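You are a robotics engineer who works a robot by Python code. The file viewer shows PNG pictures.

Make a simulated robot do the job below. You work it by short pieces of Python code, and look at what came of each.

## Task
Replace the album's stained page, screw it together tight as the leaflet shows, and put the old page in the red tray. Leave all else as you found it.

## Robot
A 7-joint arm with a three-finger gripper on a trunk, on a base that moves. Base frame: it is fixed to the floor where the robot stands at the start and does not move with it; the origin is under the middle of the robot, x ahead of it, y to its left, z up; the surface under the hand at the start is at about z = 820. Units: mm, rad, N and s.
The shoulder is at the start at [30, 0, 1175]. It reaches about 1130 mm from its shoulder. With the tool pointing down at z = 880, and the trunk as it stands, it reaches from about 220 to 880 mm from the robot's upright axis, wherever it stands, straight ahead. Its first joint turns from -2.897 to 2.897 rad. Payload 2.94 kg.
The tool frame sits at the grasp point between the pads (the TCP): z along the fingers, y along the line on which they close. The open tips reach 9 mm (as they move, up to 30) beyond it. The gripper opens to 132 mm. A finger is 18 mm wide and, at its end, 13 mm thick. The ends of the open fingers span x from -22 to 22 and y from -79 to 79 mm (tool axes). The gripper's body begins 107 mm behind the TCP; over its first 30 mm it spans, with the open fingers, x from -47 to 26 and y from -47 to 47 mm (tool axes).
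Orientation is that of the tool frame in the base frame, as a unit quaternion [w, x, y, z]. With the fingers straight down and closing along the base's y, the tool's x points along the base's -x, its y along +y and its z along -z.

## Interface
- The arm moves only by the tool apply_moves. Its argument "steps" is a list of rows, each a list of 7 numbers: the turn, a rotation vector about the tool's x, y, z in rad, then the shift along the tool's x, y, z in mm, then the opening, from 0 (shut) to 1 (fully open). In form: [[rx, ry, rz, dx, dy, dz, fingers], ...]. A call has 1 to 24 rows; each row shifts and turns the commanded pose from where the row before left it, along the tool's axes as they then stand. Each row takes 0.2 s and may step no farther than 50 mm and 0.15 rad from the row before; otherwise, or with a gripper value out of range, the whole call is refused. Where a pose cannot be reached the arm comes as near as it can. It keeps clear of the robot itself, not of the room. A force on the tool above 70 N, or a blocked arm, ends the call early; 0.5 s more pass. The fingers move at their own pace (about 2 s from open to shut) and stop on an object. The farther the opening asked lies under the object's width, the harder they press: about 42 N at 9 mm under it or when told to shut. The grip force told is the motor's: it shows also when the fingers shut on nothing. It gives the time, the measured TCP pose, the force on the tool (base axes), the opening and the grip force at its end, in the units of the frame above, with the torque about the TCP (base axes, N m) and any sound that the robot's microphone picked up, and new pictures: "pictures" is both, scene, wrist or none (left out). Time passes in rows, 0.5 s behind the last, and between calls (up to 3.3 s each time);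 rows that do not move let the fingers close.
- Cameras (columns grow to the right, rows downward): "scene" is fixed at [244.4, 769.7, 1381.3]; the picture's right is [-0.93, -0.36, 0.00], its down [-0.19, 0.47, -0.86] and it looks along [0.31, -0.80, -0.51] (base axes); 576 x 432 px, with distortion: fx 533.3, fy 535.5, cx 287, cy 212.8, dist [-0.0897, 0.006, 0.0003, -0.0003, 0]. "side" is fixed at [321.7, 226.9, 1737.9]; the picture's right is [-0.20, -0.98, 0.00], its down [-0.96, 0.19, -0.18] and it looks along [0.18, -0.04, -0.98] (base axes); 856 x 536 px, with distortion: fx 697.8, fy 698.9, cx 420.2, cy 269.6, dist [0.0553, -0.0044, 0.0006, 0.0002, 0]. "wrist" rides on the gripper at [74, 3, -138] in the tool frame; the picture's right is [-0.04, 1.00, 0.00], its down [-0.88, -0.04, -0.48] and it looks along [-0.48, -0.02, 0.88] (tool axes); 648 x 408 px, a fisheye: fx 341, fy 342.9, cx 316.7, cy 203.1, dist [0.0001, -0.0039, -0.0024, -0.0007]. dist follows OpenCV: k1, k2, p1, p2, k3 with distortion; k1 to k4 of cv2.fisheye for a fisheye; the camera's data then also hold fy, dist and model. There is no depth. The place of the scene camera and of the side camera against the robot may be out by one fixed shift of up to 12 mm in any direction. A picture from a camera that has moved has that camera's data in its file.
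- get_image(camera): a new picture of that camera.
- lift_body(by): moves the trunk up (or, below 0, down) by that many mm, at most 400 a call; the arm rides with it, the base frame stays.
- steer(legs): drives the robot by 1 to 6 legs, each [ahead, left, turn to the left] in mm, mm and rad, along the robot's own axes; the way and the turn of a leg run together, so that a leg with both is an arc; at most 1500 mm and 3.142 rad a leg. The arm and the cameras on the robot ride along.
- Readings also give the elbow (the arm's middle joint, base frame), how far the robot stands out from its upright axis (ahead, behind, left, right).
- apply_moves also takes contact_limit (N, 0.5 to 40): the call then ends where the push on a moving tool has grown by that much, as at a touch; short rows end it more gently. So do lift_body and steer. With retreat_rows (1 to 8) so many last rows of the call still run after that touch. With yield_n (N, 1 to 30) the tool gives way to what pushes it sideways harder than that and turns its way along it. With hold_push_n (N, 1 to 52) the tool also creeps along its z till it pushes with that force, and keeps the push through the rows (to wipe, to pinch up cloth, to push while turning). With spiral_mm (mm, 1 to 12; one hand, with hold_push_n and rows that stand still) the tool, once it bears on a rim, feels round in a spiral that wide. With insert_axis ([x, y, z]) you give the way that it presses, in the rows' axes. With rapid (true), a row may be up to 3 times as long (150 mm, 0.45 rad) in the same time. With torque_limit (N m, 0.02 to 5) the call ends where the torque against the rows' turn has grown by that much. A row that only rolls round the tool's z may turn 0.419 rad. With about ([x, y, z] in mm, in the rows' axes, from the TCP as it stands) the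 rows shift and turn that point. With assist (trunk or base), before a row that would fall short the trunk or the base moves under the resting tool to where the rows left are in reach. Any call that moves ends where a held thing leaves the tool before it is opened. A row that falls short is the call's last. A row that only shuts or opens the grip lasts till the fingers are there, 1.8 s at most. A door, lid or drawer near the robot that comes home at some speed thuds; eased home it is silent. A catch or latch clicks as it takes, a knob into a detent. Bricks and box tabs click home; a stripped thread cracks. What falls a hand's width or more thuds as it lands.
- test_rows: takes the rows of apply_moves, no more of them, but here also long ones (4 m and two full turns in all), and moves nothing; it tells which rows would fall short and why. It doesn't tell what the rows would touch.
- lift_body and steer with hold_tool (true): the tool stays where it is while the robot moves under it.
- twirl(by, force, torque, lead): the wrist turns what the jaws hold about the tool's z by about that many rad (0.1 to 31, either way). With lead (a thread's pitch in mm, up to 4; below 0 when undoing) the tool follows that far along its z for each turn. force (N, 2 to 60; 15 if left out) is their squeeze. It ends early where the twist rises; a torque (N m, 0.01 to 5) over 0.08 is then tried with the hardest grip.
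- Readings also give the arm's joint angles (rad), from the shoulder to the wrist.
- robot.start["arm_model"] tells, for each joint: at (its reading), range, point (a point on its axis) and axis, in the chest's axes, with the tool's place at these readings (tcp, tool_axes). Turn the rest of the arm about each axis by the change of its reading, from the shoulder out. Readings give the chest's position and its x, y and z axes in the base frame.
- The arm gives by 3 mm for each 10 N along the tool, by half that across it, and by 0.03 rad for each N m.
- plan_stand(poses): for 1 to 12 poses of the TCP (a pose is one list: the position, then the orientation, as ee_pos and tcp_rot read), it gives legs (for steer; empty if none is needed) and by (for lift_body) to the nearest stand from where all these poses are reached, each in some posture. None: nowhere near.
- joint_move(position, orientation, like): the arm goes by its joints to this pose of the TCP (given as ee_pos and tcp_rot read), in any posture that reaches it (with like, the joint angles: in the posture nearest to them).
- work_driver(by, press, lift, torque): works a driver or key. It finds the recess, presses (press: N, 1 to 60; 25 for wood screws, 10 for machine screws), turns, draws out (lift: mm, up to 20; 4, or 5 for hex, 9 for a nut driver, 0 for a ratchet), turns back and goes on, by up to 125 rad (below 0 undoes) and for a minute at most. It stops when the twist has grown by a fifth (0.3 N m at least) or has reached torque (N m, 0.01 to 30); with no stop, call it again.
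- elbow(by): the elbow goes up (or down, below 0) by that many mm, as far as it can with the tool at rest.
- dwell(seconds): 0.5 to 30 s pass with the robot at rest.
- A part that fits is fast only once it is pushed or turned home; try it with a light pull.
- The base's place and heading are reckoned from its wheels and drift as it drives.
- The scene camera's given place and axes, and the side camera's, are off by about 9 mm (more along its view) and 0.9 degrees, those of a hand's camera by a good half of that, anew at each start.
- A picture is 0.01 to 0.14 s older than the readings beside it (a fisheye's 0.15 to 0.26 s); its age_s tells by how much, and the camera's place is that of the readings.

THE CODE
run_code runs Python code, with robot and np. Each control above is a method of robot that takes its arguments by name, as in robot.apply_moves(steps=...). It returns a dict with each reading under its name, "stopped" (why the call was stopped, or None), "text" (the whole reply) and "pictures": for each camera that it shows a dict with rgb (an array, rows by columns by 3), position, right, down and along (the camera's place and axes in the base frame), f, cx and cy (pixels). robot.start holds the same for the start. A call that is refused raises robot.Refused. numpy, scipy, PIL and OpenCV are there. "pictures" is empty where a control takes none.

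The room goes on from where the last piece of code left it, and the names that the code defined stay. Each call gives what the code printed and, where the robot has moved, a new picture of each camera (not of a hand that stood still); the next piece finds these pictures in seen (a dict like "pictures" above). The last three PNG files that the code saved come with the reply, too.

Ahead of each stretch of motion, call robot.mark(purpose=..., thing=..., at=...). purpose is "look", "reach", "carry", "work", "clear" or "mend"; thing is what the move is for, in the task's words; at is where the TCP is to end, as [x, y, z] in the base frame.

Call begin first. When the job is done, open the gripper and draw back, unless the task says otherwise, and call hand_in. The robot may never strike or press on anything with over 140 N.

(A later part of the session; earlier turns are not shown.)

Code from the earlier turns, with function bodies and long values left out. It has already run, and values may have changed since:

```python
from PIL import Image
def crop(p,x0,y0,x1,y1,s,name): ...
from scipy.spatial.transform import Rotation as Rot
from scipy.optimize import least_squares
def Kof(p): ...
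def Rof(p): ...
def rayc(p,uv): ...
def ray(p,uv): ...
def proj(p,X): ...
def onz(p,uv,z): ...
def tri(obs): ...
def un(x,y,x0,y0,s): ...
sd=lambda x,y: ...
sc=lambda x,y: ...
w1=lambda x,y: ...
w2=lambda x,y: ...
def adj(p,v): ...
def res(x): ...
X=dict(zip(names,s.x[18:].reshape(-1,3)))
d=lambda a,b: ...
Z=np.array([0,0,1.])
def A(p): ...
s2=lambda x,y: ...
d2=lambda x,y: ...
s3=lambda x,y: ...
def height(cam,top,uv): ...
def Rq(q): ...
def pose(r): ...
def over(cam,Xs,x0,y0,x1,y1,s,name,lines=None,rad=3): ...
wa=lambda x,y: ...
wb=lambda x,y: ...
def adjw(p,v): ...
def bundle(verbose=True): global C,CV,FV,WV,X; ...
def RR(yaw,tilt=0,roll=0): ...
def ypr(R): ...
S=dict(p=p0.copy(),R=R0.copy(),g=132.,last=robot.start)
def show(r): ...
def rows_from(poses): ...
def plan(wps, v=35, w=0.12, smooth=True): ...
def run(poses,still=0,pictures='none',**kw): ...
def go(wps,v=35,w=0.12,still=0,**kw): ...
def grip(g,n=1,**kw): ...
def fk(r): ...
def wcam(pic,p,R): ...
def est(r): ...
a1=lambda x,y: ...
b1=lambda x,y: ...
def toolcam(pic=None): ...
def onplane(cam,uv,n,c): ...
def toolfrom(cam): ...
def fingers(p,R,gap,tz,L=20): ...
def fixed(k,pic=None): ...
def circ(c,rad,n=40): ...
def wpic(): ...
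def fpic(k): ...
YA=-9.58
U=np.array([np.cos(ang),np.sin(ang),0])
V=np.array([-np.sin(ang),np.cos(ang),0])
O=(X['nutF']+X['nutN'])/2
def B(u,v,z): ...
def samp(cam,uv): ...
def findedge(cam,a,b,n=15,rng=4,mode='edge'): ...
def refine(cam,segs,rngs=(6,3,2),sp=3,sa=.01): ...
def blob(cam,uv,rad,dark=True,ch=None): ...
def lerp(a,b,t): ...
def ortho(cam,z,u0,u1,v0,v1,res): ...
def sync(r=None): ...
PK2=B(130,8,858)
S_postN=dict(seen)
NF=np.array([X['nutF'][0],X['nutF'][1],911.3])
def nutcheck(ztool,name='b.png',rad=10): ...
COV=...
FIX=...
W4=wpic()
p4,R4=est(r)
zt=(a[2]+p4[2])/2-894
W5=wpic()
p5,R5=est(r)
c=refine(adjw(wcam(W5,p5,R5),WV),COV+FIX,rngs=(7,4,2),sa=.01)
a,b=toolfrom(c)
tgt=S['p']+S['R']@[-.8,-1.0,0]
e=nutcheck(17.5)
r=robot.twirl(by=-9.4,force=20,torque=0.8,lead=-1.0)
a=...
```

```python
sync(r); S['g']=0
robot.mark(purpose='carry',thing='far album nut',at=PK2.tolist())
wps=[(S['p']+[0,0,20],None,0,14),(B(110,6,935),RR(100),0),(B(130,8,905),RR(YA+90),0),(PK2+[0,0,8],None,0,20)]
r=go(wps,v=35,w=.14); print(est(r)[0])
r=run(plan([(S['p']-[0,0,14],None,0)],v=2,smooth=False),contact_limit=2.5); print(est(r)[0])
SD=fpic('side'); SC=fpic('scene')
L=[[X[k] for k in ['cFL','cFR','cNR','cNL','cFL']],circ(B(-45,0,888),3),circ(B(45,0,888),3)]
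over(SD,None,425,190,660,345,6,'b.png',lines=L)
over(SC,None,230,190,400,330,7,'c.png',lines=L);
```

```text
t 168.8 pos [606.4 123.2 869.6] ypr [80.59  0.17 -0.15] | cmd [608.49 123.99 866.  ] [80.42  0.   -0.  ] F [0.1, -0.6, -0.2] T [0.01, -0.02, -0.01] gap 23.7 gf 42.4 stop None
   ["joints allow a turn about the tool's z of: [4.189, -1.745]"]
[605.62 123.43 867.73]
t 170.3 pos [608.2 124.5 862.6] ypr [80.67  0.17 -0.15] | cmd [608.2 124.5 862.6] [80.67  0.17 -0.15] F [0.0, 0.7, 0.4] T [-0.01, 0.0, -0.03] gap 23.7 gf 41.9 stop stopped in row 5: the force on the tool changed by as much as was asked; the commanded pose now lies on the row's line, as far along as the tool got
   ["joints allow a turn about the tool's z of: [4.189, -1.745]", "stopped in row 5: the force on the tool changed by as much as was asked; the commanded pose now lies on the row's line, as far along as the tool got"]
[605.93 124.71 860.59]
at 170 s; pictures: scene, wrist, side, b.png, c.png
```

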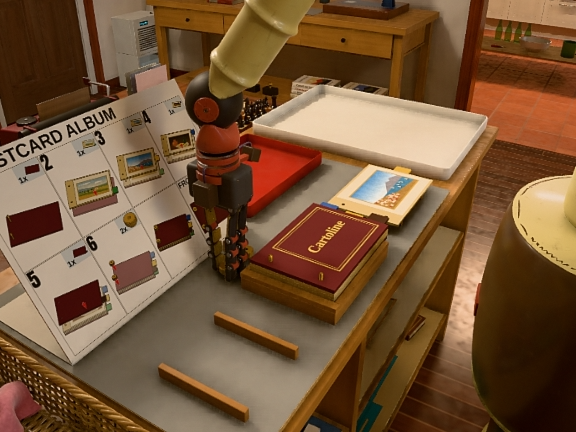

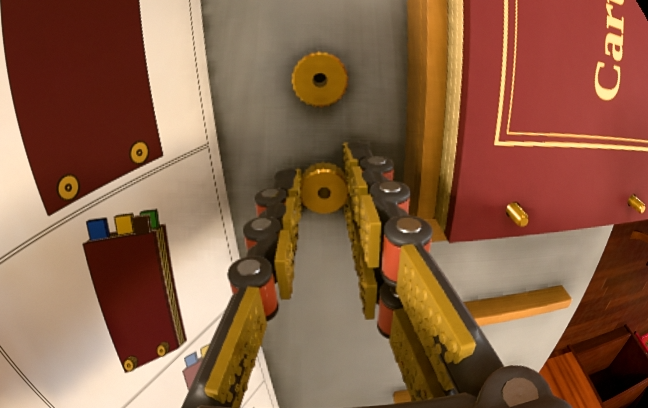

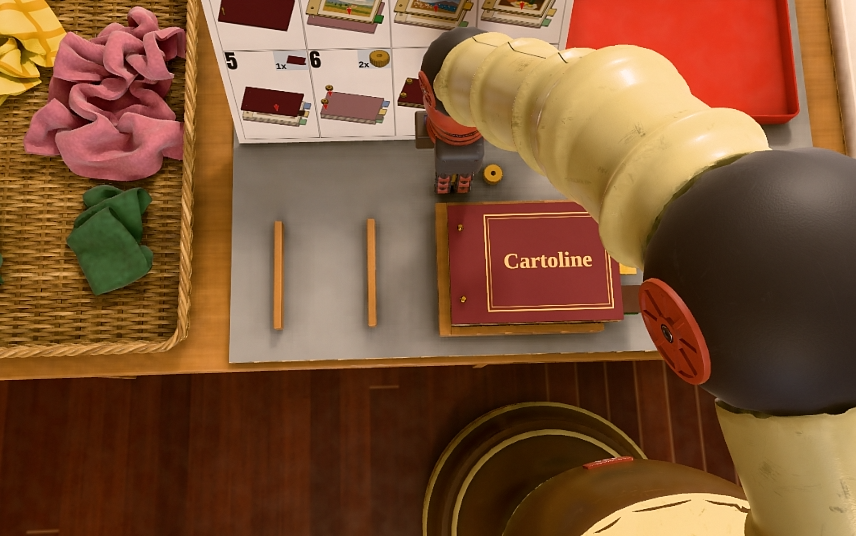

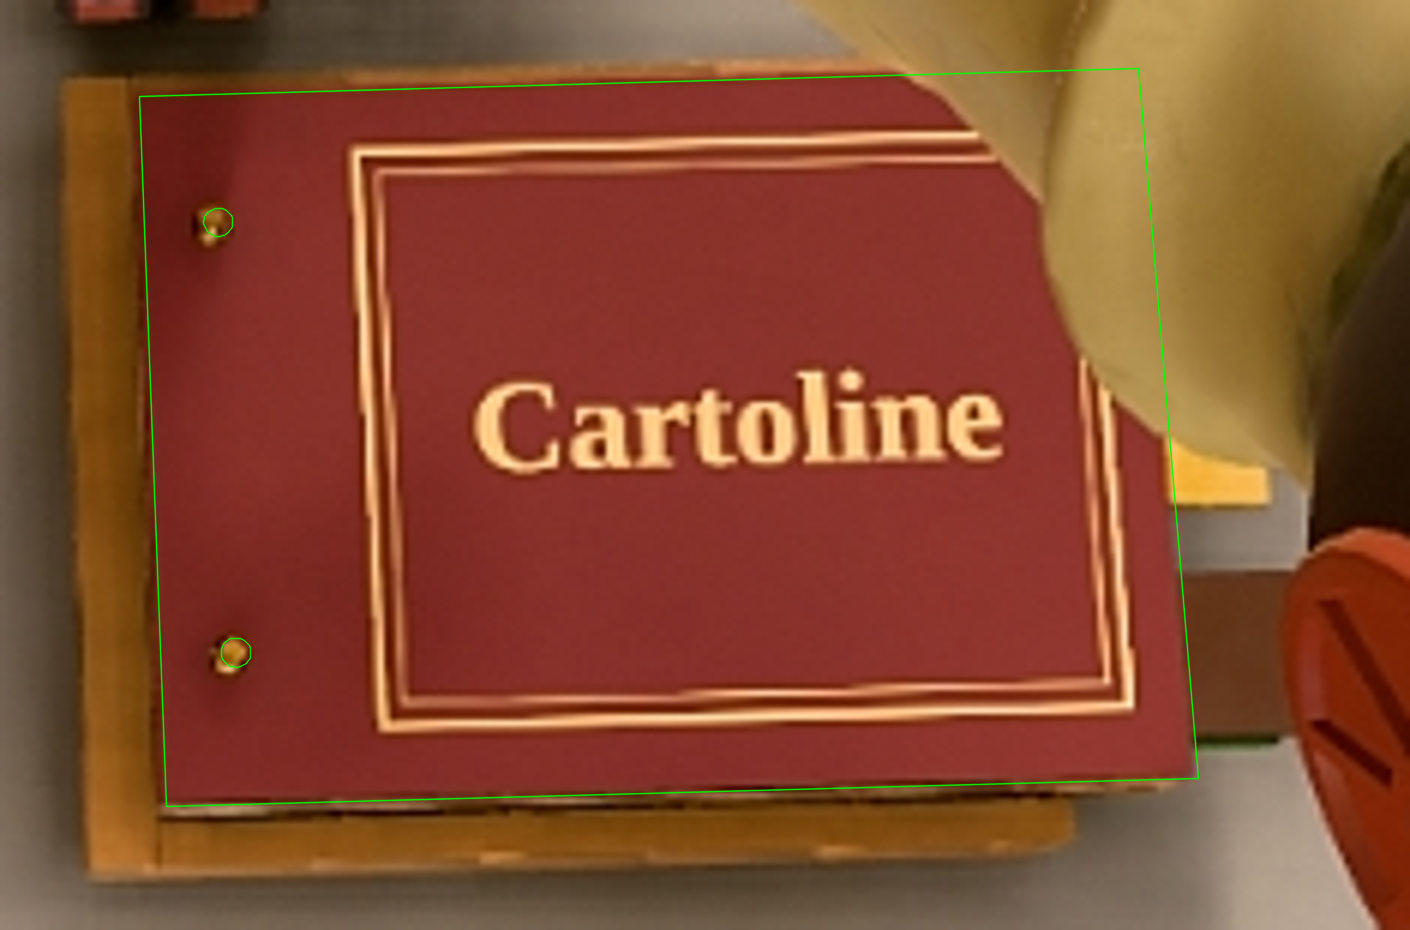

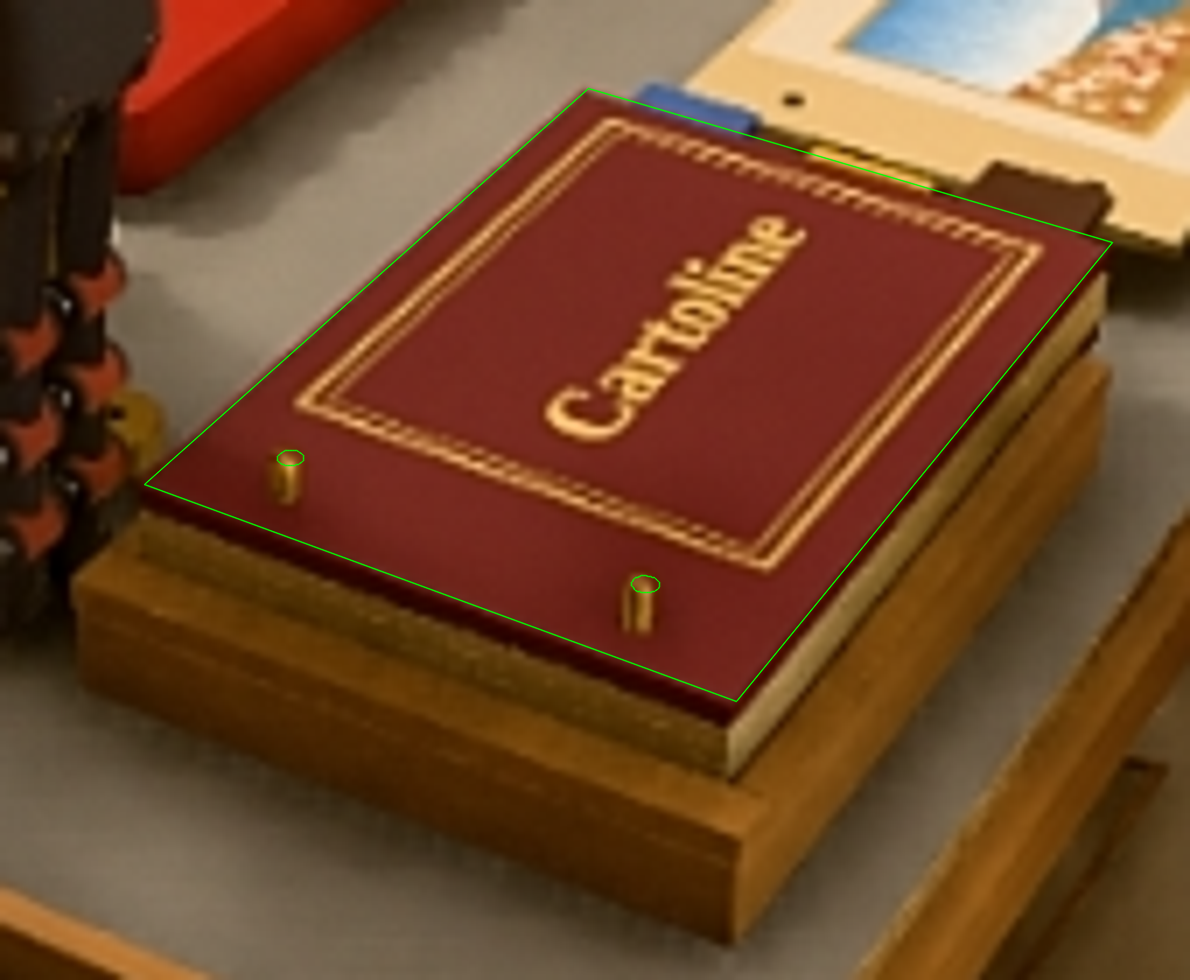

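```python
W7=wpic(); p7,R7=est(r); PK2e=p7.copy(); SD7,SC7=SD,SC
sync(r); S['g']=0
TILT=25; RP=RR(YA+90,-TILT); TZ=30.7
def tabtcp(u,vedge,ztop,along=13.0):
    t=np.radians(TILT); return B(u,vedge-along*np.cos(t),ztop-along*np.sin(t))-RP[:,2]*TZ
GC=tabtcp(-49.8,-194.2,878.7); print(GC,A(GC),RP[:,2])
wps=[(S['p']+[0,0,30],None,36,25),(B(122,0,930),RR(YA+90,-3),42),(B(40,-110,960),RR(YA+90,-15),42),(GC+[0,0,40],RP,42),(GC+[0,0,16],RP,42,15)]
t=robot.test_rows(steps=rows_from(plan(wps)))['text']; print(t)
assert 'every row' in t
robot.mark(purpose='clear',thing='far album nut',at=(S['p']+[0,0,60]).tolist())
grip(36)
robot.mark(purpose='reach',thing="album's front cover, by its tab",at=GC.tolist())
r=go(wps); print(est(r)[0],r['joint angles'])
```

```text
[393.43 -69.88 901.03] [ -49.8  -218.96  901.03] [ 0.07  0.42 -0.91]
every row is in reach
t 171.1 pos [608.6 124.  862.9] ypr [80.67  0.19 -0.31] | cmd [605.93 124.71 860.59] [80.67  0.17 -0.15] F [-0.6, 0.1, -0.5] T [-0.01, 0.02, -0.01] gap 36.5 gf 0.1 stop None
   ['mean force: [-0.1, 0.01, -0.54]', "joints allow a turn about the tool's z of: [4.189, -1.745]"]
t 174.8 pos [391.5 -69.  916.7] ypr [ 80.12 -25.25  -0.05] | cmd [393.43 -69.88 917.03] [ 80.42 -25.     0.  ] F [-0.5, -1.2, -0.5] T [0.03, -0.01, -0.02] gap 42.4 gf 0.1 stop None
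   ["joints allow a turn about the tool's z of: [5.585, -0.524]"]
[393.98 -70.59 914.01] [0.489, -0.075, 0.901, 1.887, 0.682, 0.695, -2.477]
at 175 s; pictures: scene, wrist, side
```

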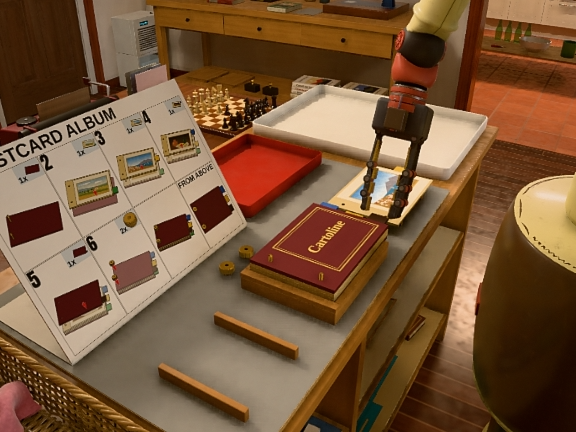

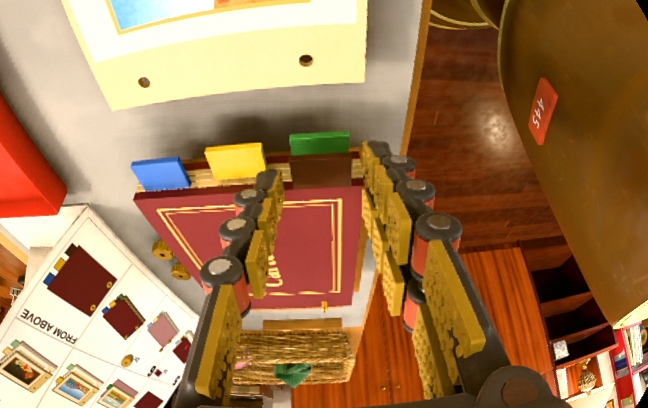

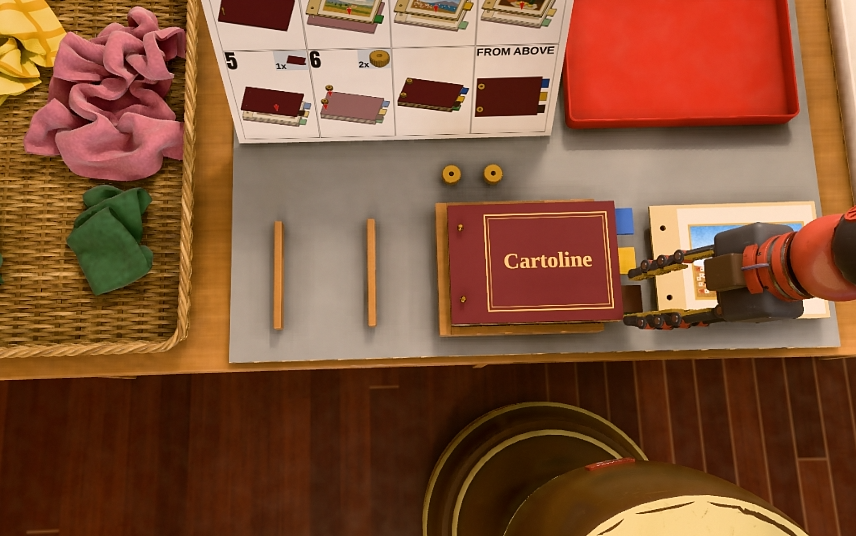

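```python
W8=wpic(); p8,R8=est(r); SD8=fpic('side'); SC8=fpic('scene')
RA=np.array([U,V,Z]).T
def outline(tu): return np.array([[75,15,0],[-75,15,0],[-75,-195,0],[tu-17,-195,0],[tu-17,-219.5,0],[tu+17,-219.5,0],[tu+17,-195,0],[75,-195,0],[75,15,0]],float)
def dens(L,n=8): return np.concatenate([np.linspace(a,b,n) for a,b in zip(L[:-1],L[1:])])
def pagelines(p,R,tu): return [p+dens(outline(tu))@R.T]+[p+circ([u,0,0],3.6)@R.T for u in(45,-45)]
c=adjw(wcam(W8,p8,R8),WV)
L=pagelines(B(0.2,0.9,878.7),RA,-50)+pagelines(B(-.2,-262.7,850.7),RA,0)
over(c,None,100,40,420,330,4,'a.png',lines=L)
crop(W8,120,115,400,225,5,'b.png')
a=over(SD8,None,600,240,700,345,7,None,lines=fingers(p8,R8,42.4,30.4)); b=over(SC8,None,330,150,430,255,7,None,lines=fingers(p8,R8,42.4,30.4))
Image.fromarray(np.hstack([a,b])).save('c.png')
```

```text
at 175 s; pictures: a.png, b.png, c.png
```

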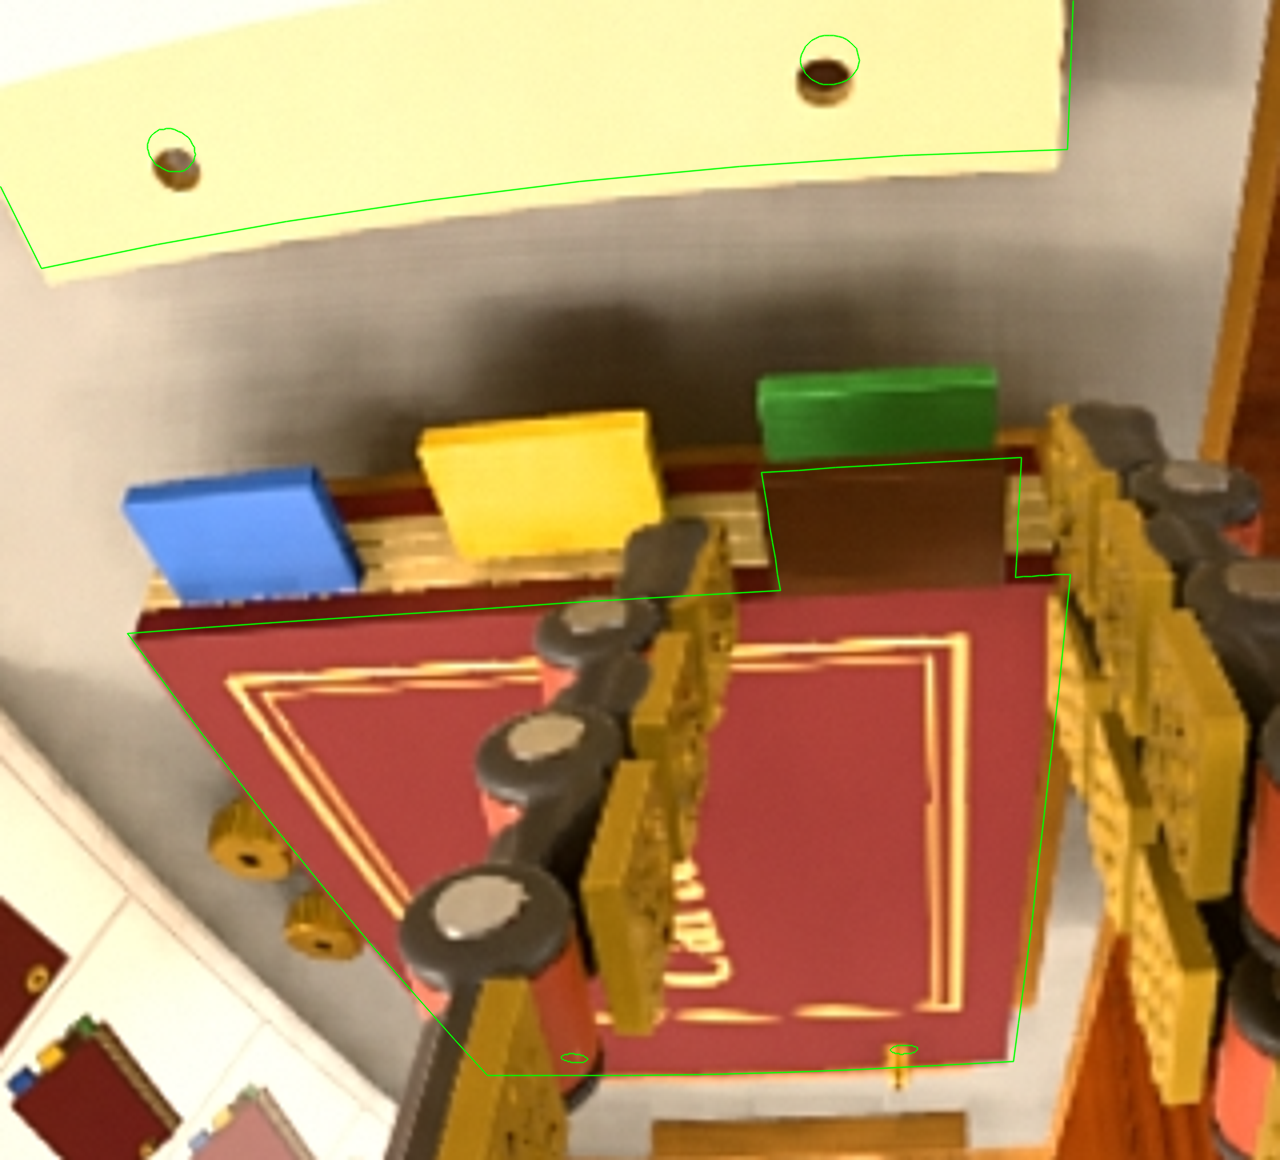

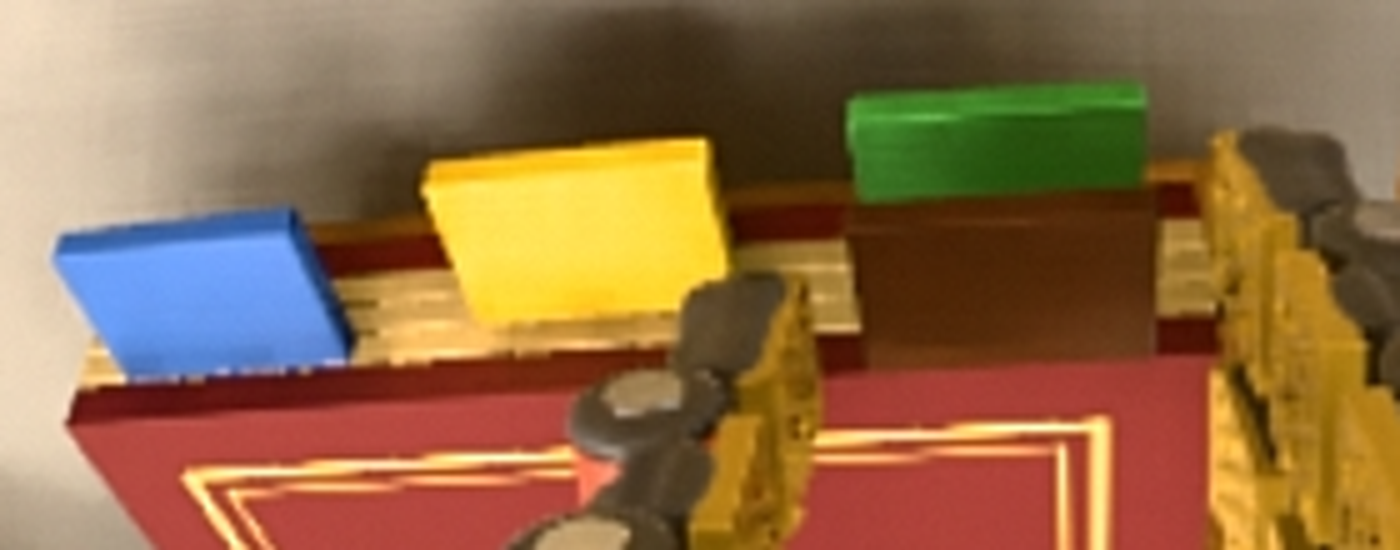

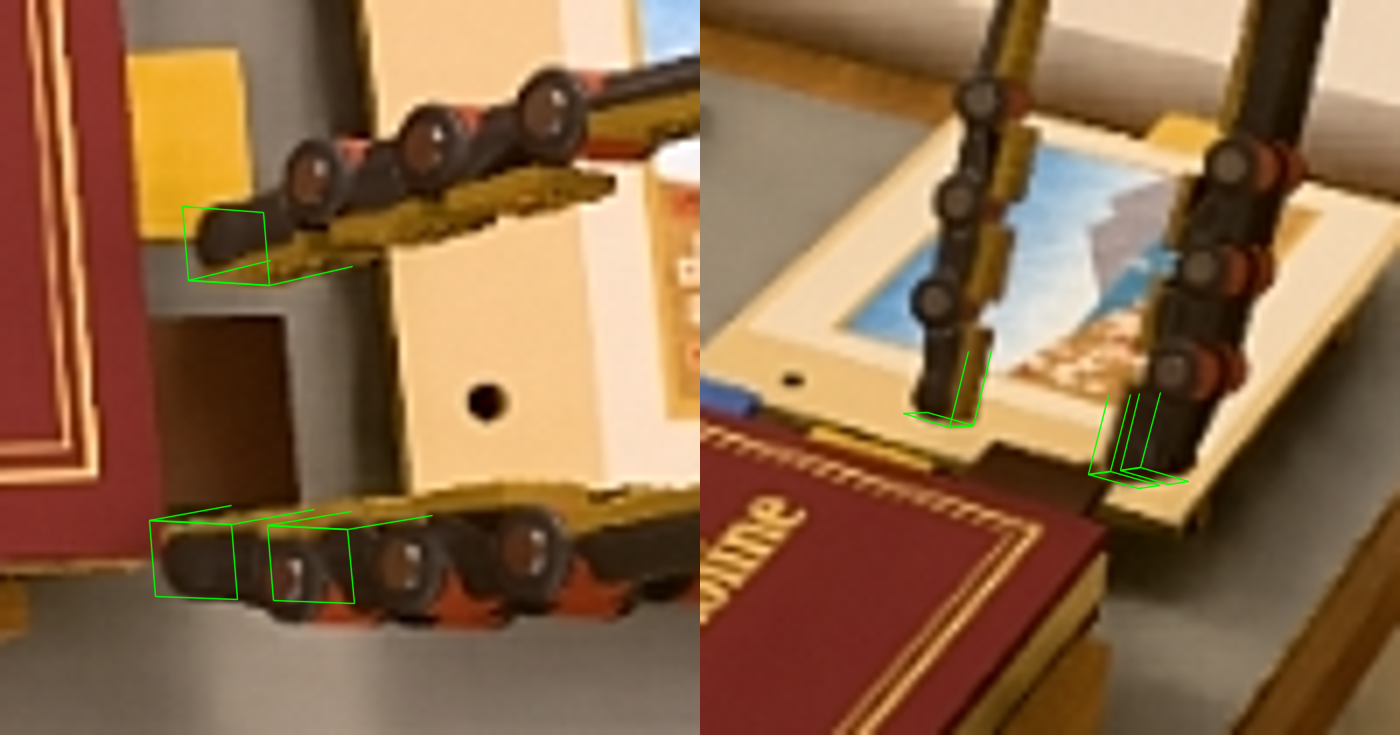

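```python
def pnp(cam,prs,sp=3,sa=.005):
    Xs=np.array([p[0] for p in prs]); uv=np.array([p[1] for p in prs])
    f=lambda x:np.r_[((proj(adj(cam,x),Xs)-uv)/.5).ravel(),x[:3]/sp,x[3:]/sa]
    s=least_squares(f,np.zeros(6),loss='soft_l1',x_scale=[1,1,1,.003,.003,.003]); print('pnp',s.x*[1,1,1,57.3,57.3,57.3],'res',(s.fun[:-6]*.5).round(1)); return adj(cam,s.x)
qa=lambda x,y:un(x,y,100,40,4); qb=lambda x,y:un(x,y,120,115,5)
sh=.3*U+.9*V
c8=pnp(c,[(X['hF'],qa(176,169)),(X['hN'],qa(824,82)),(B(-75.2,-247.5,850.7),qa(1057,169)),(B(74.8,-248,850.7),qa(50,287)),(X['cFR']+sh,qb(68,426)),(X['gFR']+sh,qb(180,466)),(X['gNR']+sh,qb(1112,416)),(X['gNL']+sh,qa(961,1012))])
a,b=toolfrom(c8); print(A(a),ypr(b),A(p8),A(np.array(r['ee_pos'])),'want',A(GC))
for nm,uv,z in [('br',[qb(848,232),qb(1160,219),qb(866,369),qb(1156,356)],878.7),('bl',[qb(53,256),qb(293,231),qb(348,360)],872),('ye',[qb(420,186),qb(708,163),qb(480,326)],867),('gr',[qb(845,124),qb(1149,108)],862)]: print(nm,A(onz(c8,uv,z)).round(1).tolist())
for uv in [qb(1180,354),qb(1180,319),qb(1180,218),qb(1180,182),qb(400,407),qb(400,362),qb(380,272),qb(380,237),qb(560,320)]: print(A(onplane(c8,uv,V,(O@V)-194.2)))
tc=toolcam()
for uv,x in [(qa(722,519),9),(qa(1048,408),22)]: print(onplane(tc,uv,[1,0,0],x))
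```

```text
pnp [-1.82 -3.    1.45 -0.22 -0.03 -0.11] res [ 0.3 -0.2  0.   0.3  0.1  0.1 -0.1 -1.2 -0.1  0.4 -0.4  0.4 -0.5 -0.2  0.7 -0.4]
[ -50.1  -223.15  914.98] [ 80.01 -25.04   0.01] [ -49.14 -219.56  914.01] [ -51.85 -218.41  916.7 ] want [ -49.8  -218.96  901.03]
br [[-32.9, -218.8, 878.7], [-66.2, -218.0, 878.7], [-32.4, -195.6, 878.7], [-66.3, -195.0, 878.7]]
bl [[66.5, -219.5, 872.0], [32.6, -219.3, 872.0], [34.0, -195.6, 872.0]]
ye [[17.4, -219.6, 867.0], [-16.9, -219.2, 867.0], [17.2, -194.5, 867.0]]
gr [[-32.2, -219.0, 862.0], [-66.6, -218.7, 862.0]]
[ -69.24 -194.2   877.96]
[ -69.78 -194.2   872.6 ]
[ -71.46 -194.2   856.04]
[ -72.13 -194.2   849.68]
[  25.94 -194.2   878.95]
[  27.34 -194.2   871.74]
[  33.4  -194.2   855.94]
[  34.8  -194.2   849.46]
[   6.66 -194.2   866.74]
[  9.   -21.72  29.45]
[22.   20.85 29.05]
at 175 s; pictures: none, as the robot has not moved
```

```python
TZ=30.0
def dA(u,v,z): return u*U+v*V+z*Z
Rn=Rot.from_euler('z',.3,degrees=True).as_matrix()@S['R']; b0=S['p'].copy()
r=run([(b0+dA(.6,3.3,-3),Rn,42)]+[(b0+dA(.6,3.3,z),Rn,42) for z in(-7,-11,-13,-14.3,-15.5,-16.7)],contact_limit=2.5)
p9,R9=est(r); print(A(p9),A(p9)-A(p8)); W9=wpic()
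c=adjw(wcam(W9,a+(p9-p8),R9@R8.T@b),WV)
over(c,None,100,40,420,330,4,'a.png',lines=L)
pq=a+(p9-p8)
i1=over(fpic('side'),None,600,240,700,345,7,None,lines=fingers(pq,R9,42.4,29.3)); i2=over(fpic('scene'),None,330,150,430,255,7,None,lines=fingers(pq,R9,42.4,29.3))
Image.fromarray(np.hstack([i1,i2])).save('c.png')
```

```text
t 176.8 pos [394.6 -66.8 905. ] ypr [ 80.15 -25.23  -0.21] | cmd [394.6 -66.8 905. ] [ 80.15 -25.23  -0.21] F [0.2, -0.8, 0.9] T [0.02, -0.01, 0.03] gap 42.4 gf 0.0 stop stopped in row 7: the force on the tool changed by as much as was asked; the commanded pose now lies on the row's line, as far along as the tool got
   ["joints allow a turn about the tool's z of: [5.76, -0.524]", "stopped in row 7: the force on the tool changed by as much as was asked; the commanded pose now lies on the row's line, as far along as the tool got"]
[ -47.   -217.49  902.16] [  2.14   2.08 -11.85]
at 177 s; pictures: scene, wrist, side, a.png, c.png
```

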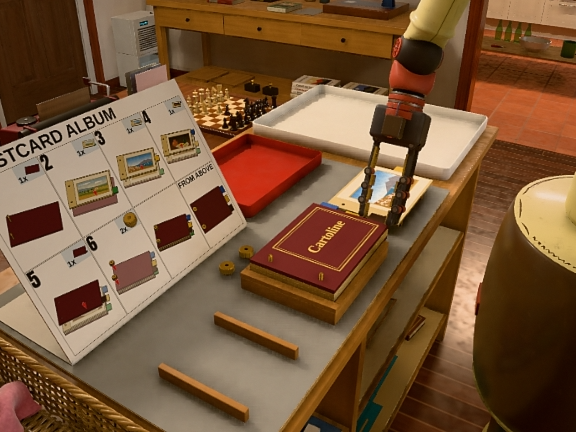

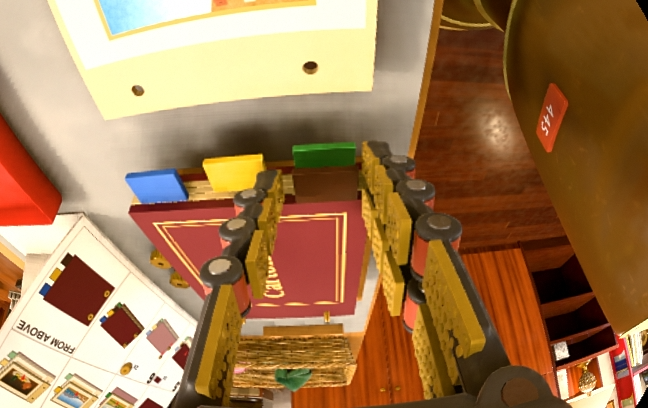

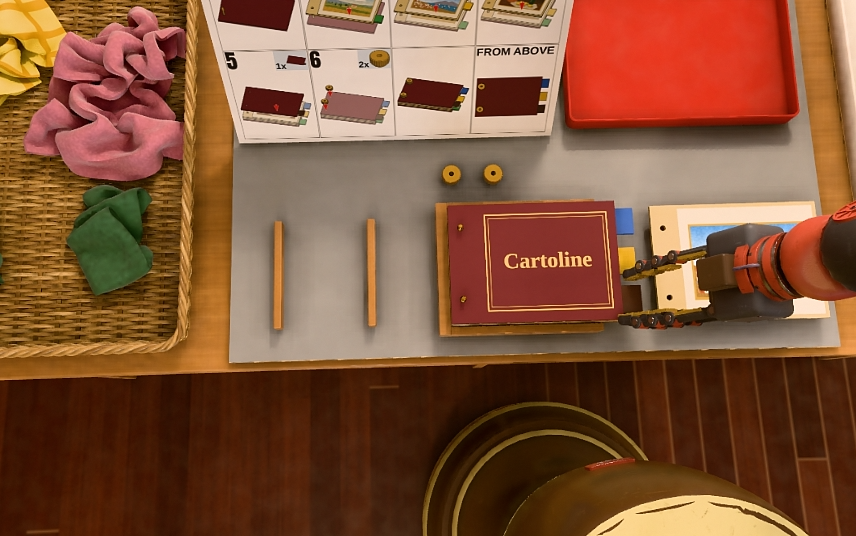

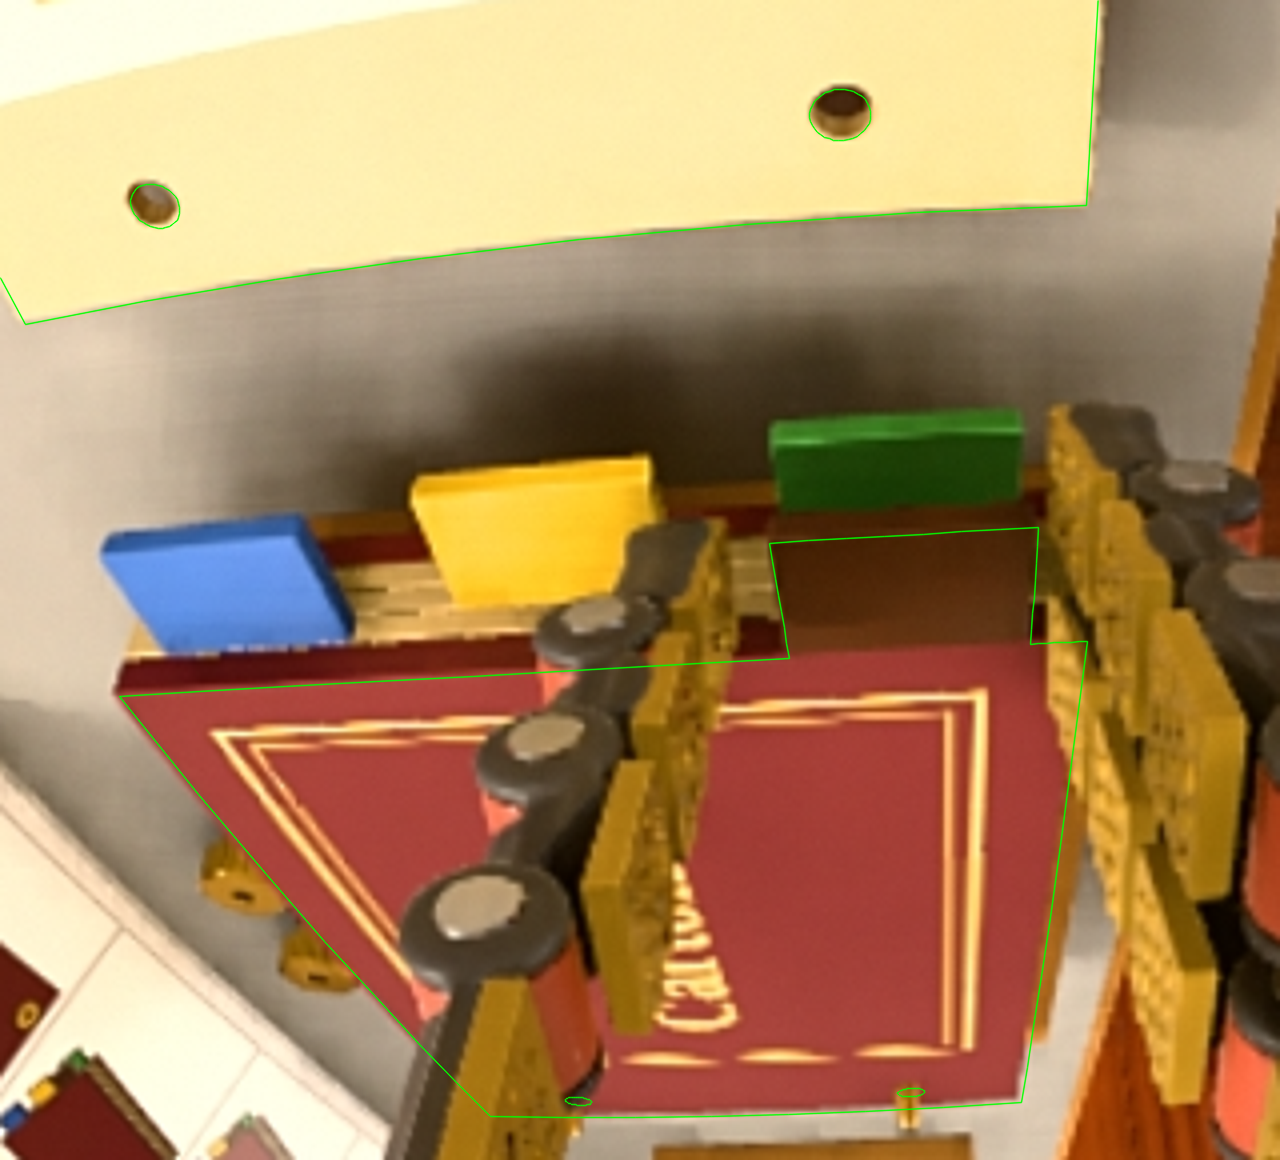

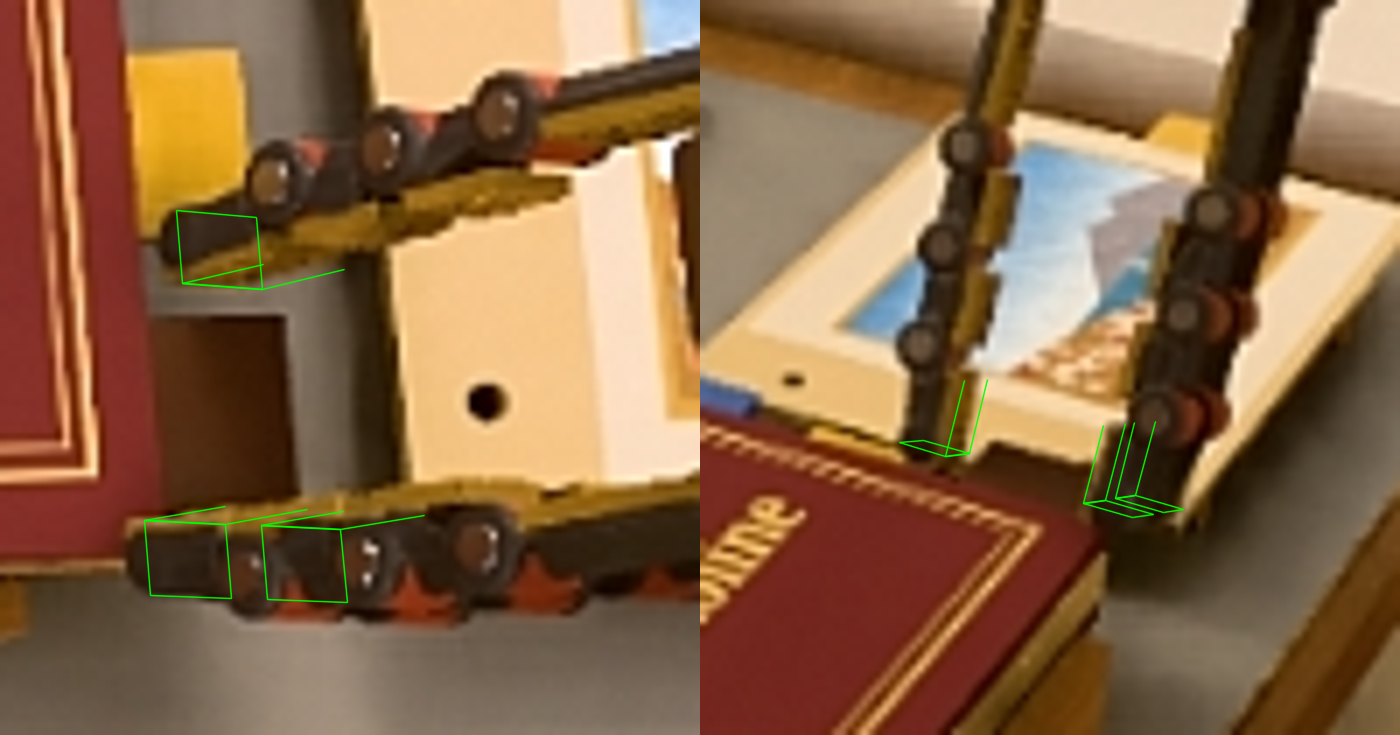

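```python
sync(r); S['g']=42
tgt=S['p']+dA(-1,-.5,-1.5)
r=run([(tgt,S['R'],37)],still=2); print(A(est(r)[0]))
mf=lambda r:np.array(r.get('mean force',r['force']))
if mf(r)[2]<0.8:
    r=run([(S['p']+dA(0,0,-1.3),S['R'],37)],still=2); print(A(est(r)[0]))
pq,Rq_=est(r)
crop(wpic(),240,120,420,260,6,'a.png')
i1=over(fpic('side'),None,600,240,700,345,7,None,lines=fingers(pq,Rq_,37,29.7)); i2=over(fpic('scene'),None,330,150,430,255,7,None,lines=fingers(pq,Rq_,37,29.7))
Image.fromarray(np.hstack([i1,i2])).save('c.png')
```

```text
t 177.4 pos [393.3 -67.3 904.9] ypr [ 80.77 -25.29  -0.33] | cmd [395.36 -69.23 900.66] [ 80.15 -25.23  -0.21] F [-1.7, 0.5, 4.0] T [0.12, 0.11, 0.03] gap 37.6 gf 0.6 stop None
   ['mean force: [-0.79, -0.57, 3.54]', "joints allow a turn about the tool's z of: [5.76, -0.524]"]
[ -48.07 -218.22  900.96]
at 177 s; pictures: scene, wrist, side, a.png, c.png
```

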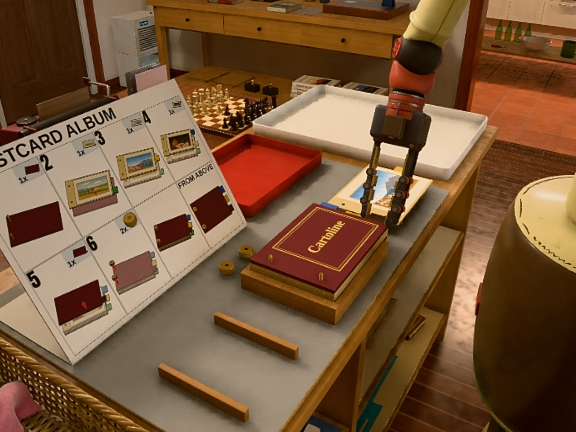

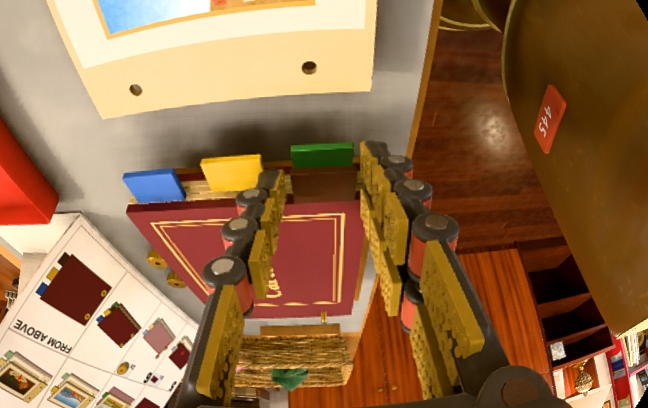

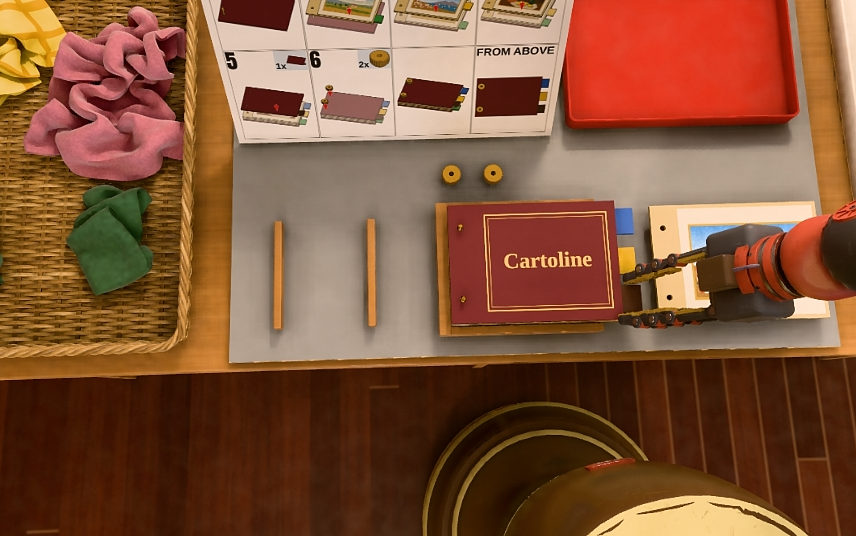

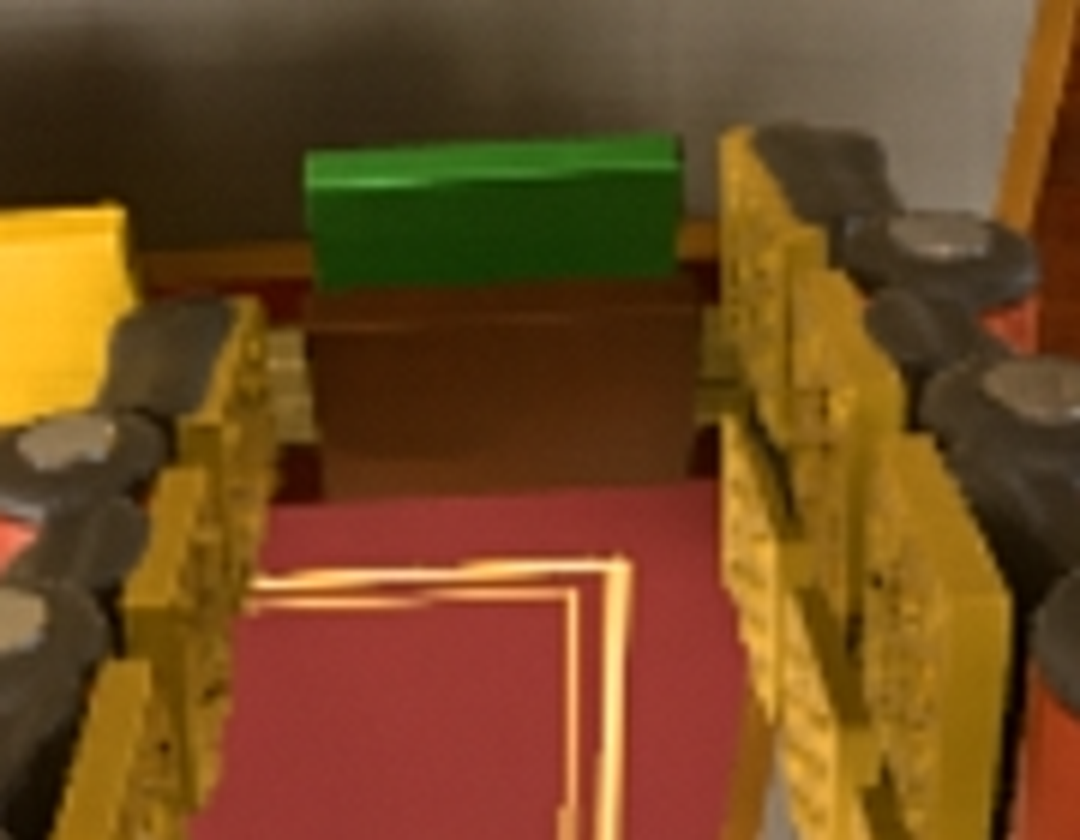

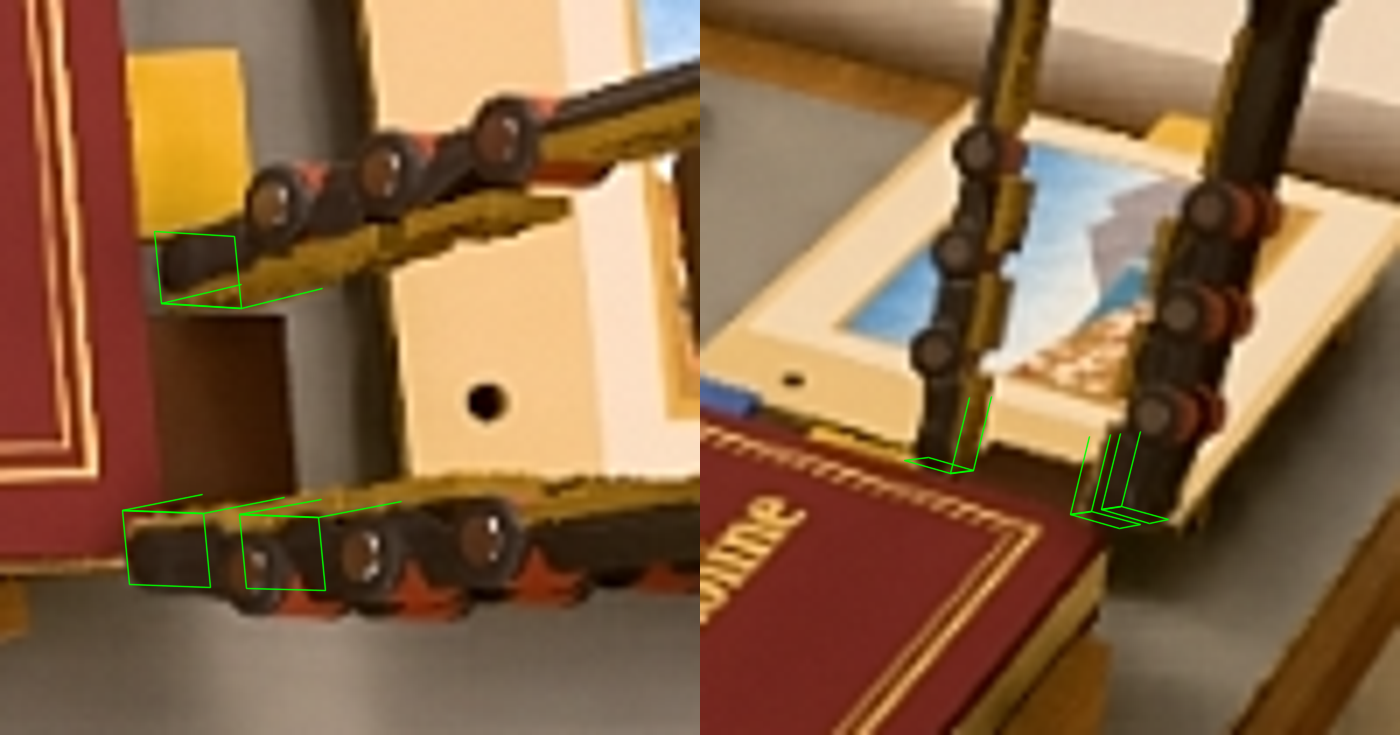

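```python
Rn=Rot.from_euler('z',-.25,degrees=True).as_matrix()@S['R']
r=run([(S['p']+dA(-.3,0,.8),Rn,0)],still=3); print(A(est(r)[0]))
WC0=wpic(); pC0,RC0=est(r); cmdC0=(S['p'].copy(),S['R'].copy()); rC0=r
crop(WC0,240,120,420,260,6,'a.png')
if 30<r['finger_gap']<36:
    robot.mark(purpose='carry',thing="album's front cover",at=(S['p']+[0,0,30]).tolist())
    r=run([(S['p']+dA(0,0,z),S['R'],0) for z in (2,4,6)],still=2,contact_limit=8); print(A(est(r)[0]))
    crop(wpic(),240,120,420,260,6,'b.png')
    over(fpic('scene'),None,230,170,420,330,6,'c.png',lines=L[:3])
```

```text
t 178.3 pos [393.5 -67.1 905.1] ypr [ 80.45 -25.17  -0.05] | cmd [395.07 -69.18 901.46] [ 79.9  -25.23  -0.21] F [-0.5, 0.0, 2.4] T [0.02, 0.1, 0.07] gap 33.6 gf 41.7 stop None
   ['mean force: [0.47, -0.93, 2.25]', "joints allow a turn about the tool's z of: [5.76, -0.524]"]
[ -50.74 -215.19  901.02]
t 179.5 pos [393.2 -66.6 908.2] ypr [ 80.35 -24.6    0.06] | cmd [395.07 -69.18 907.46] [ 79.9  -25.23  -0.21] F [-0.6, -0.7, -1.3] T [-0.19, 0.13, 0.02] gap 33.6 gf 42.2 stop None
   ['mean force: [-0.03, -0.47, -1.62]', "joints allow a turn about the tool's z of: [5.585, -0.524]"]
[ -51.05 -214.88  905.06]
at 180 s; pictures: scene, wrist, side, a.png, b.png, c.png
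```

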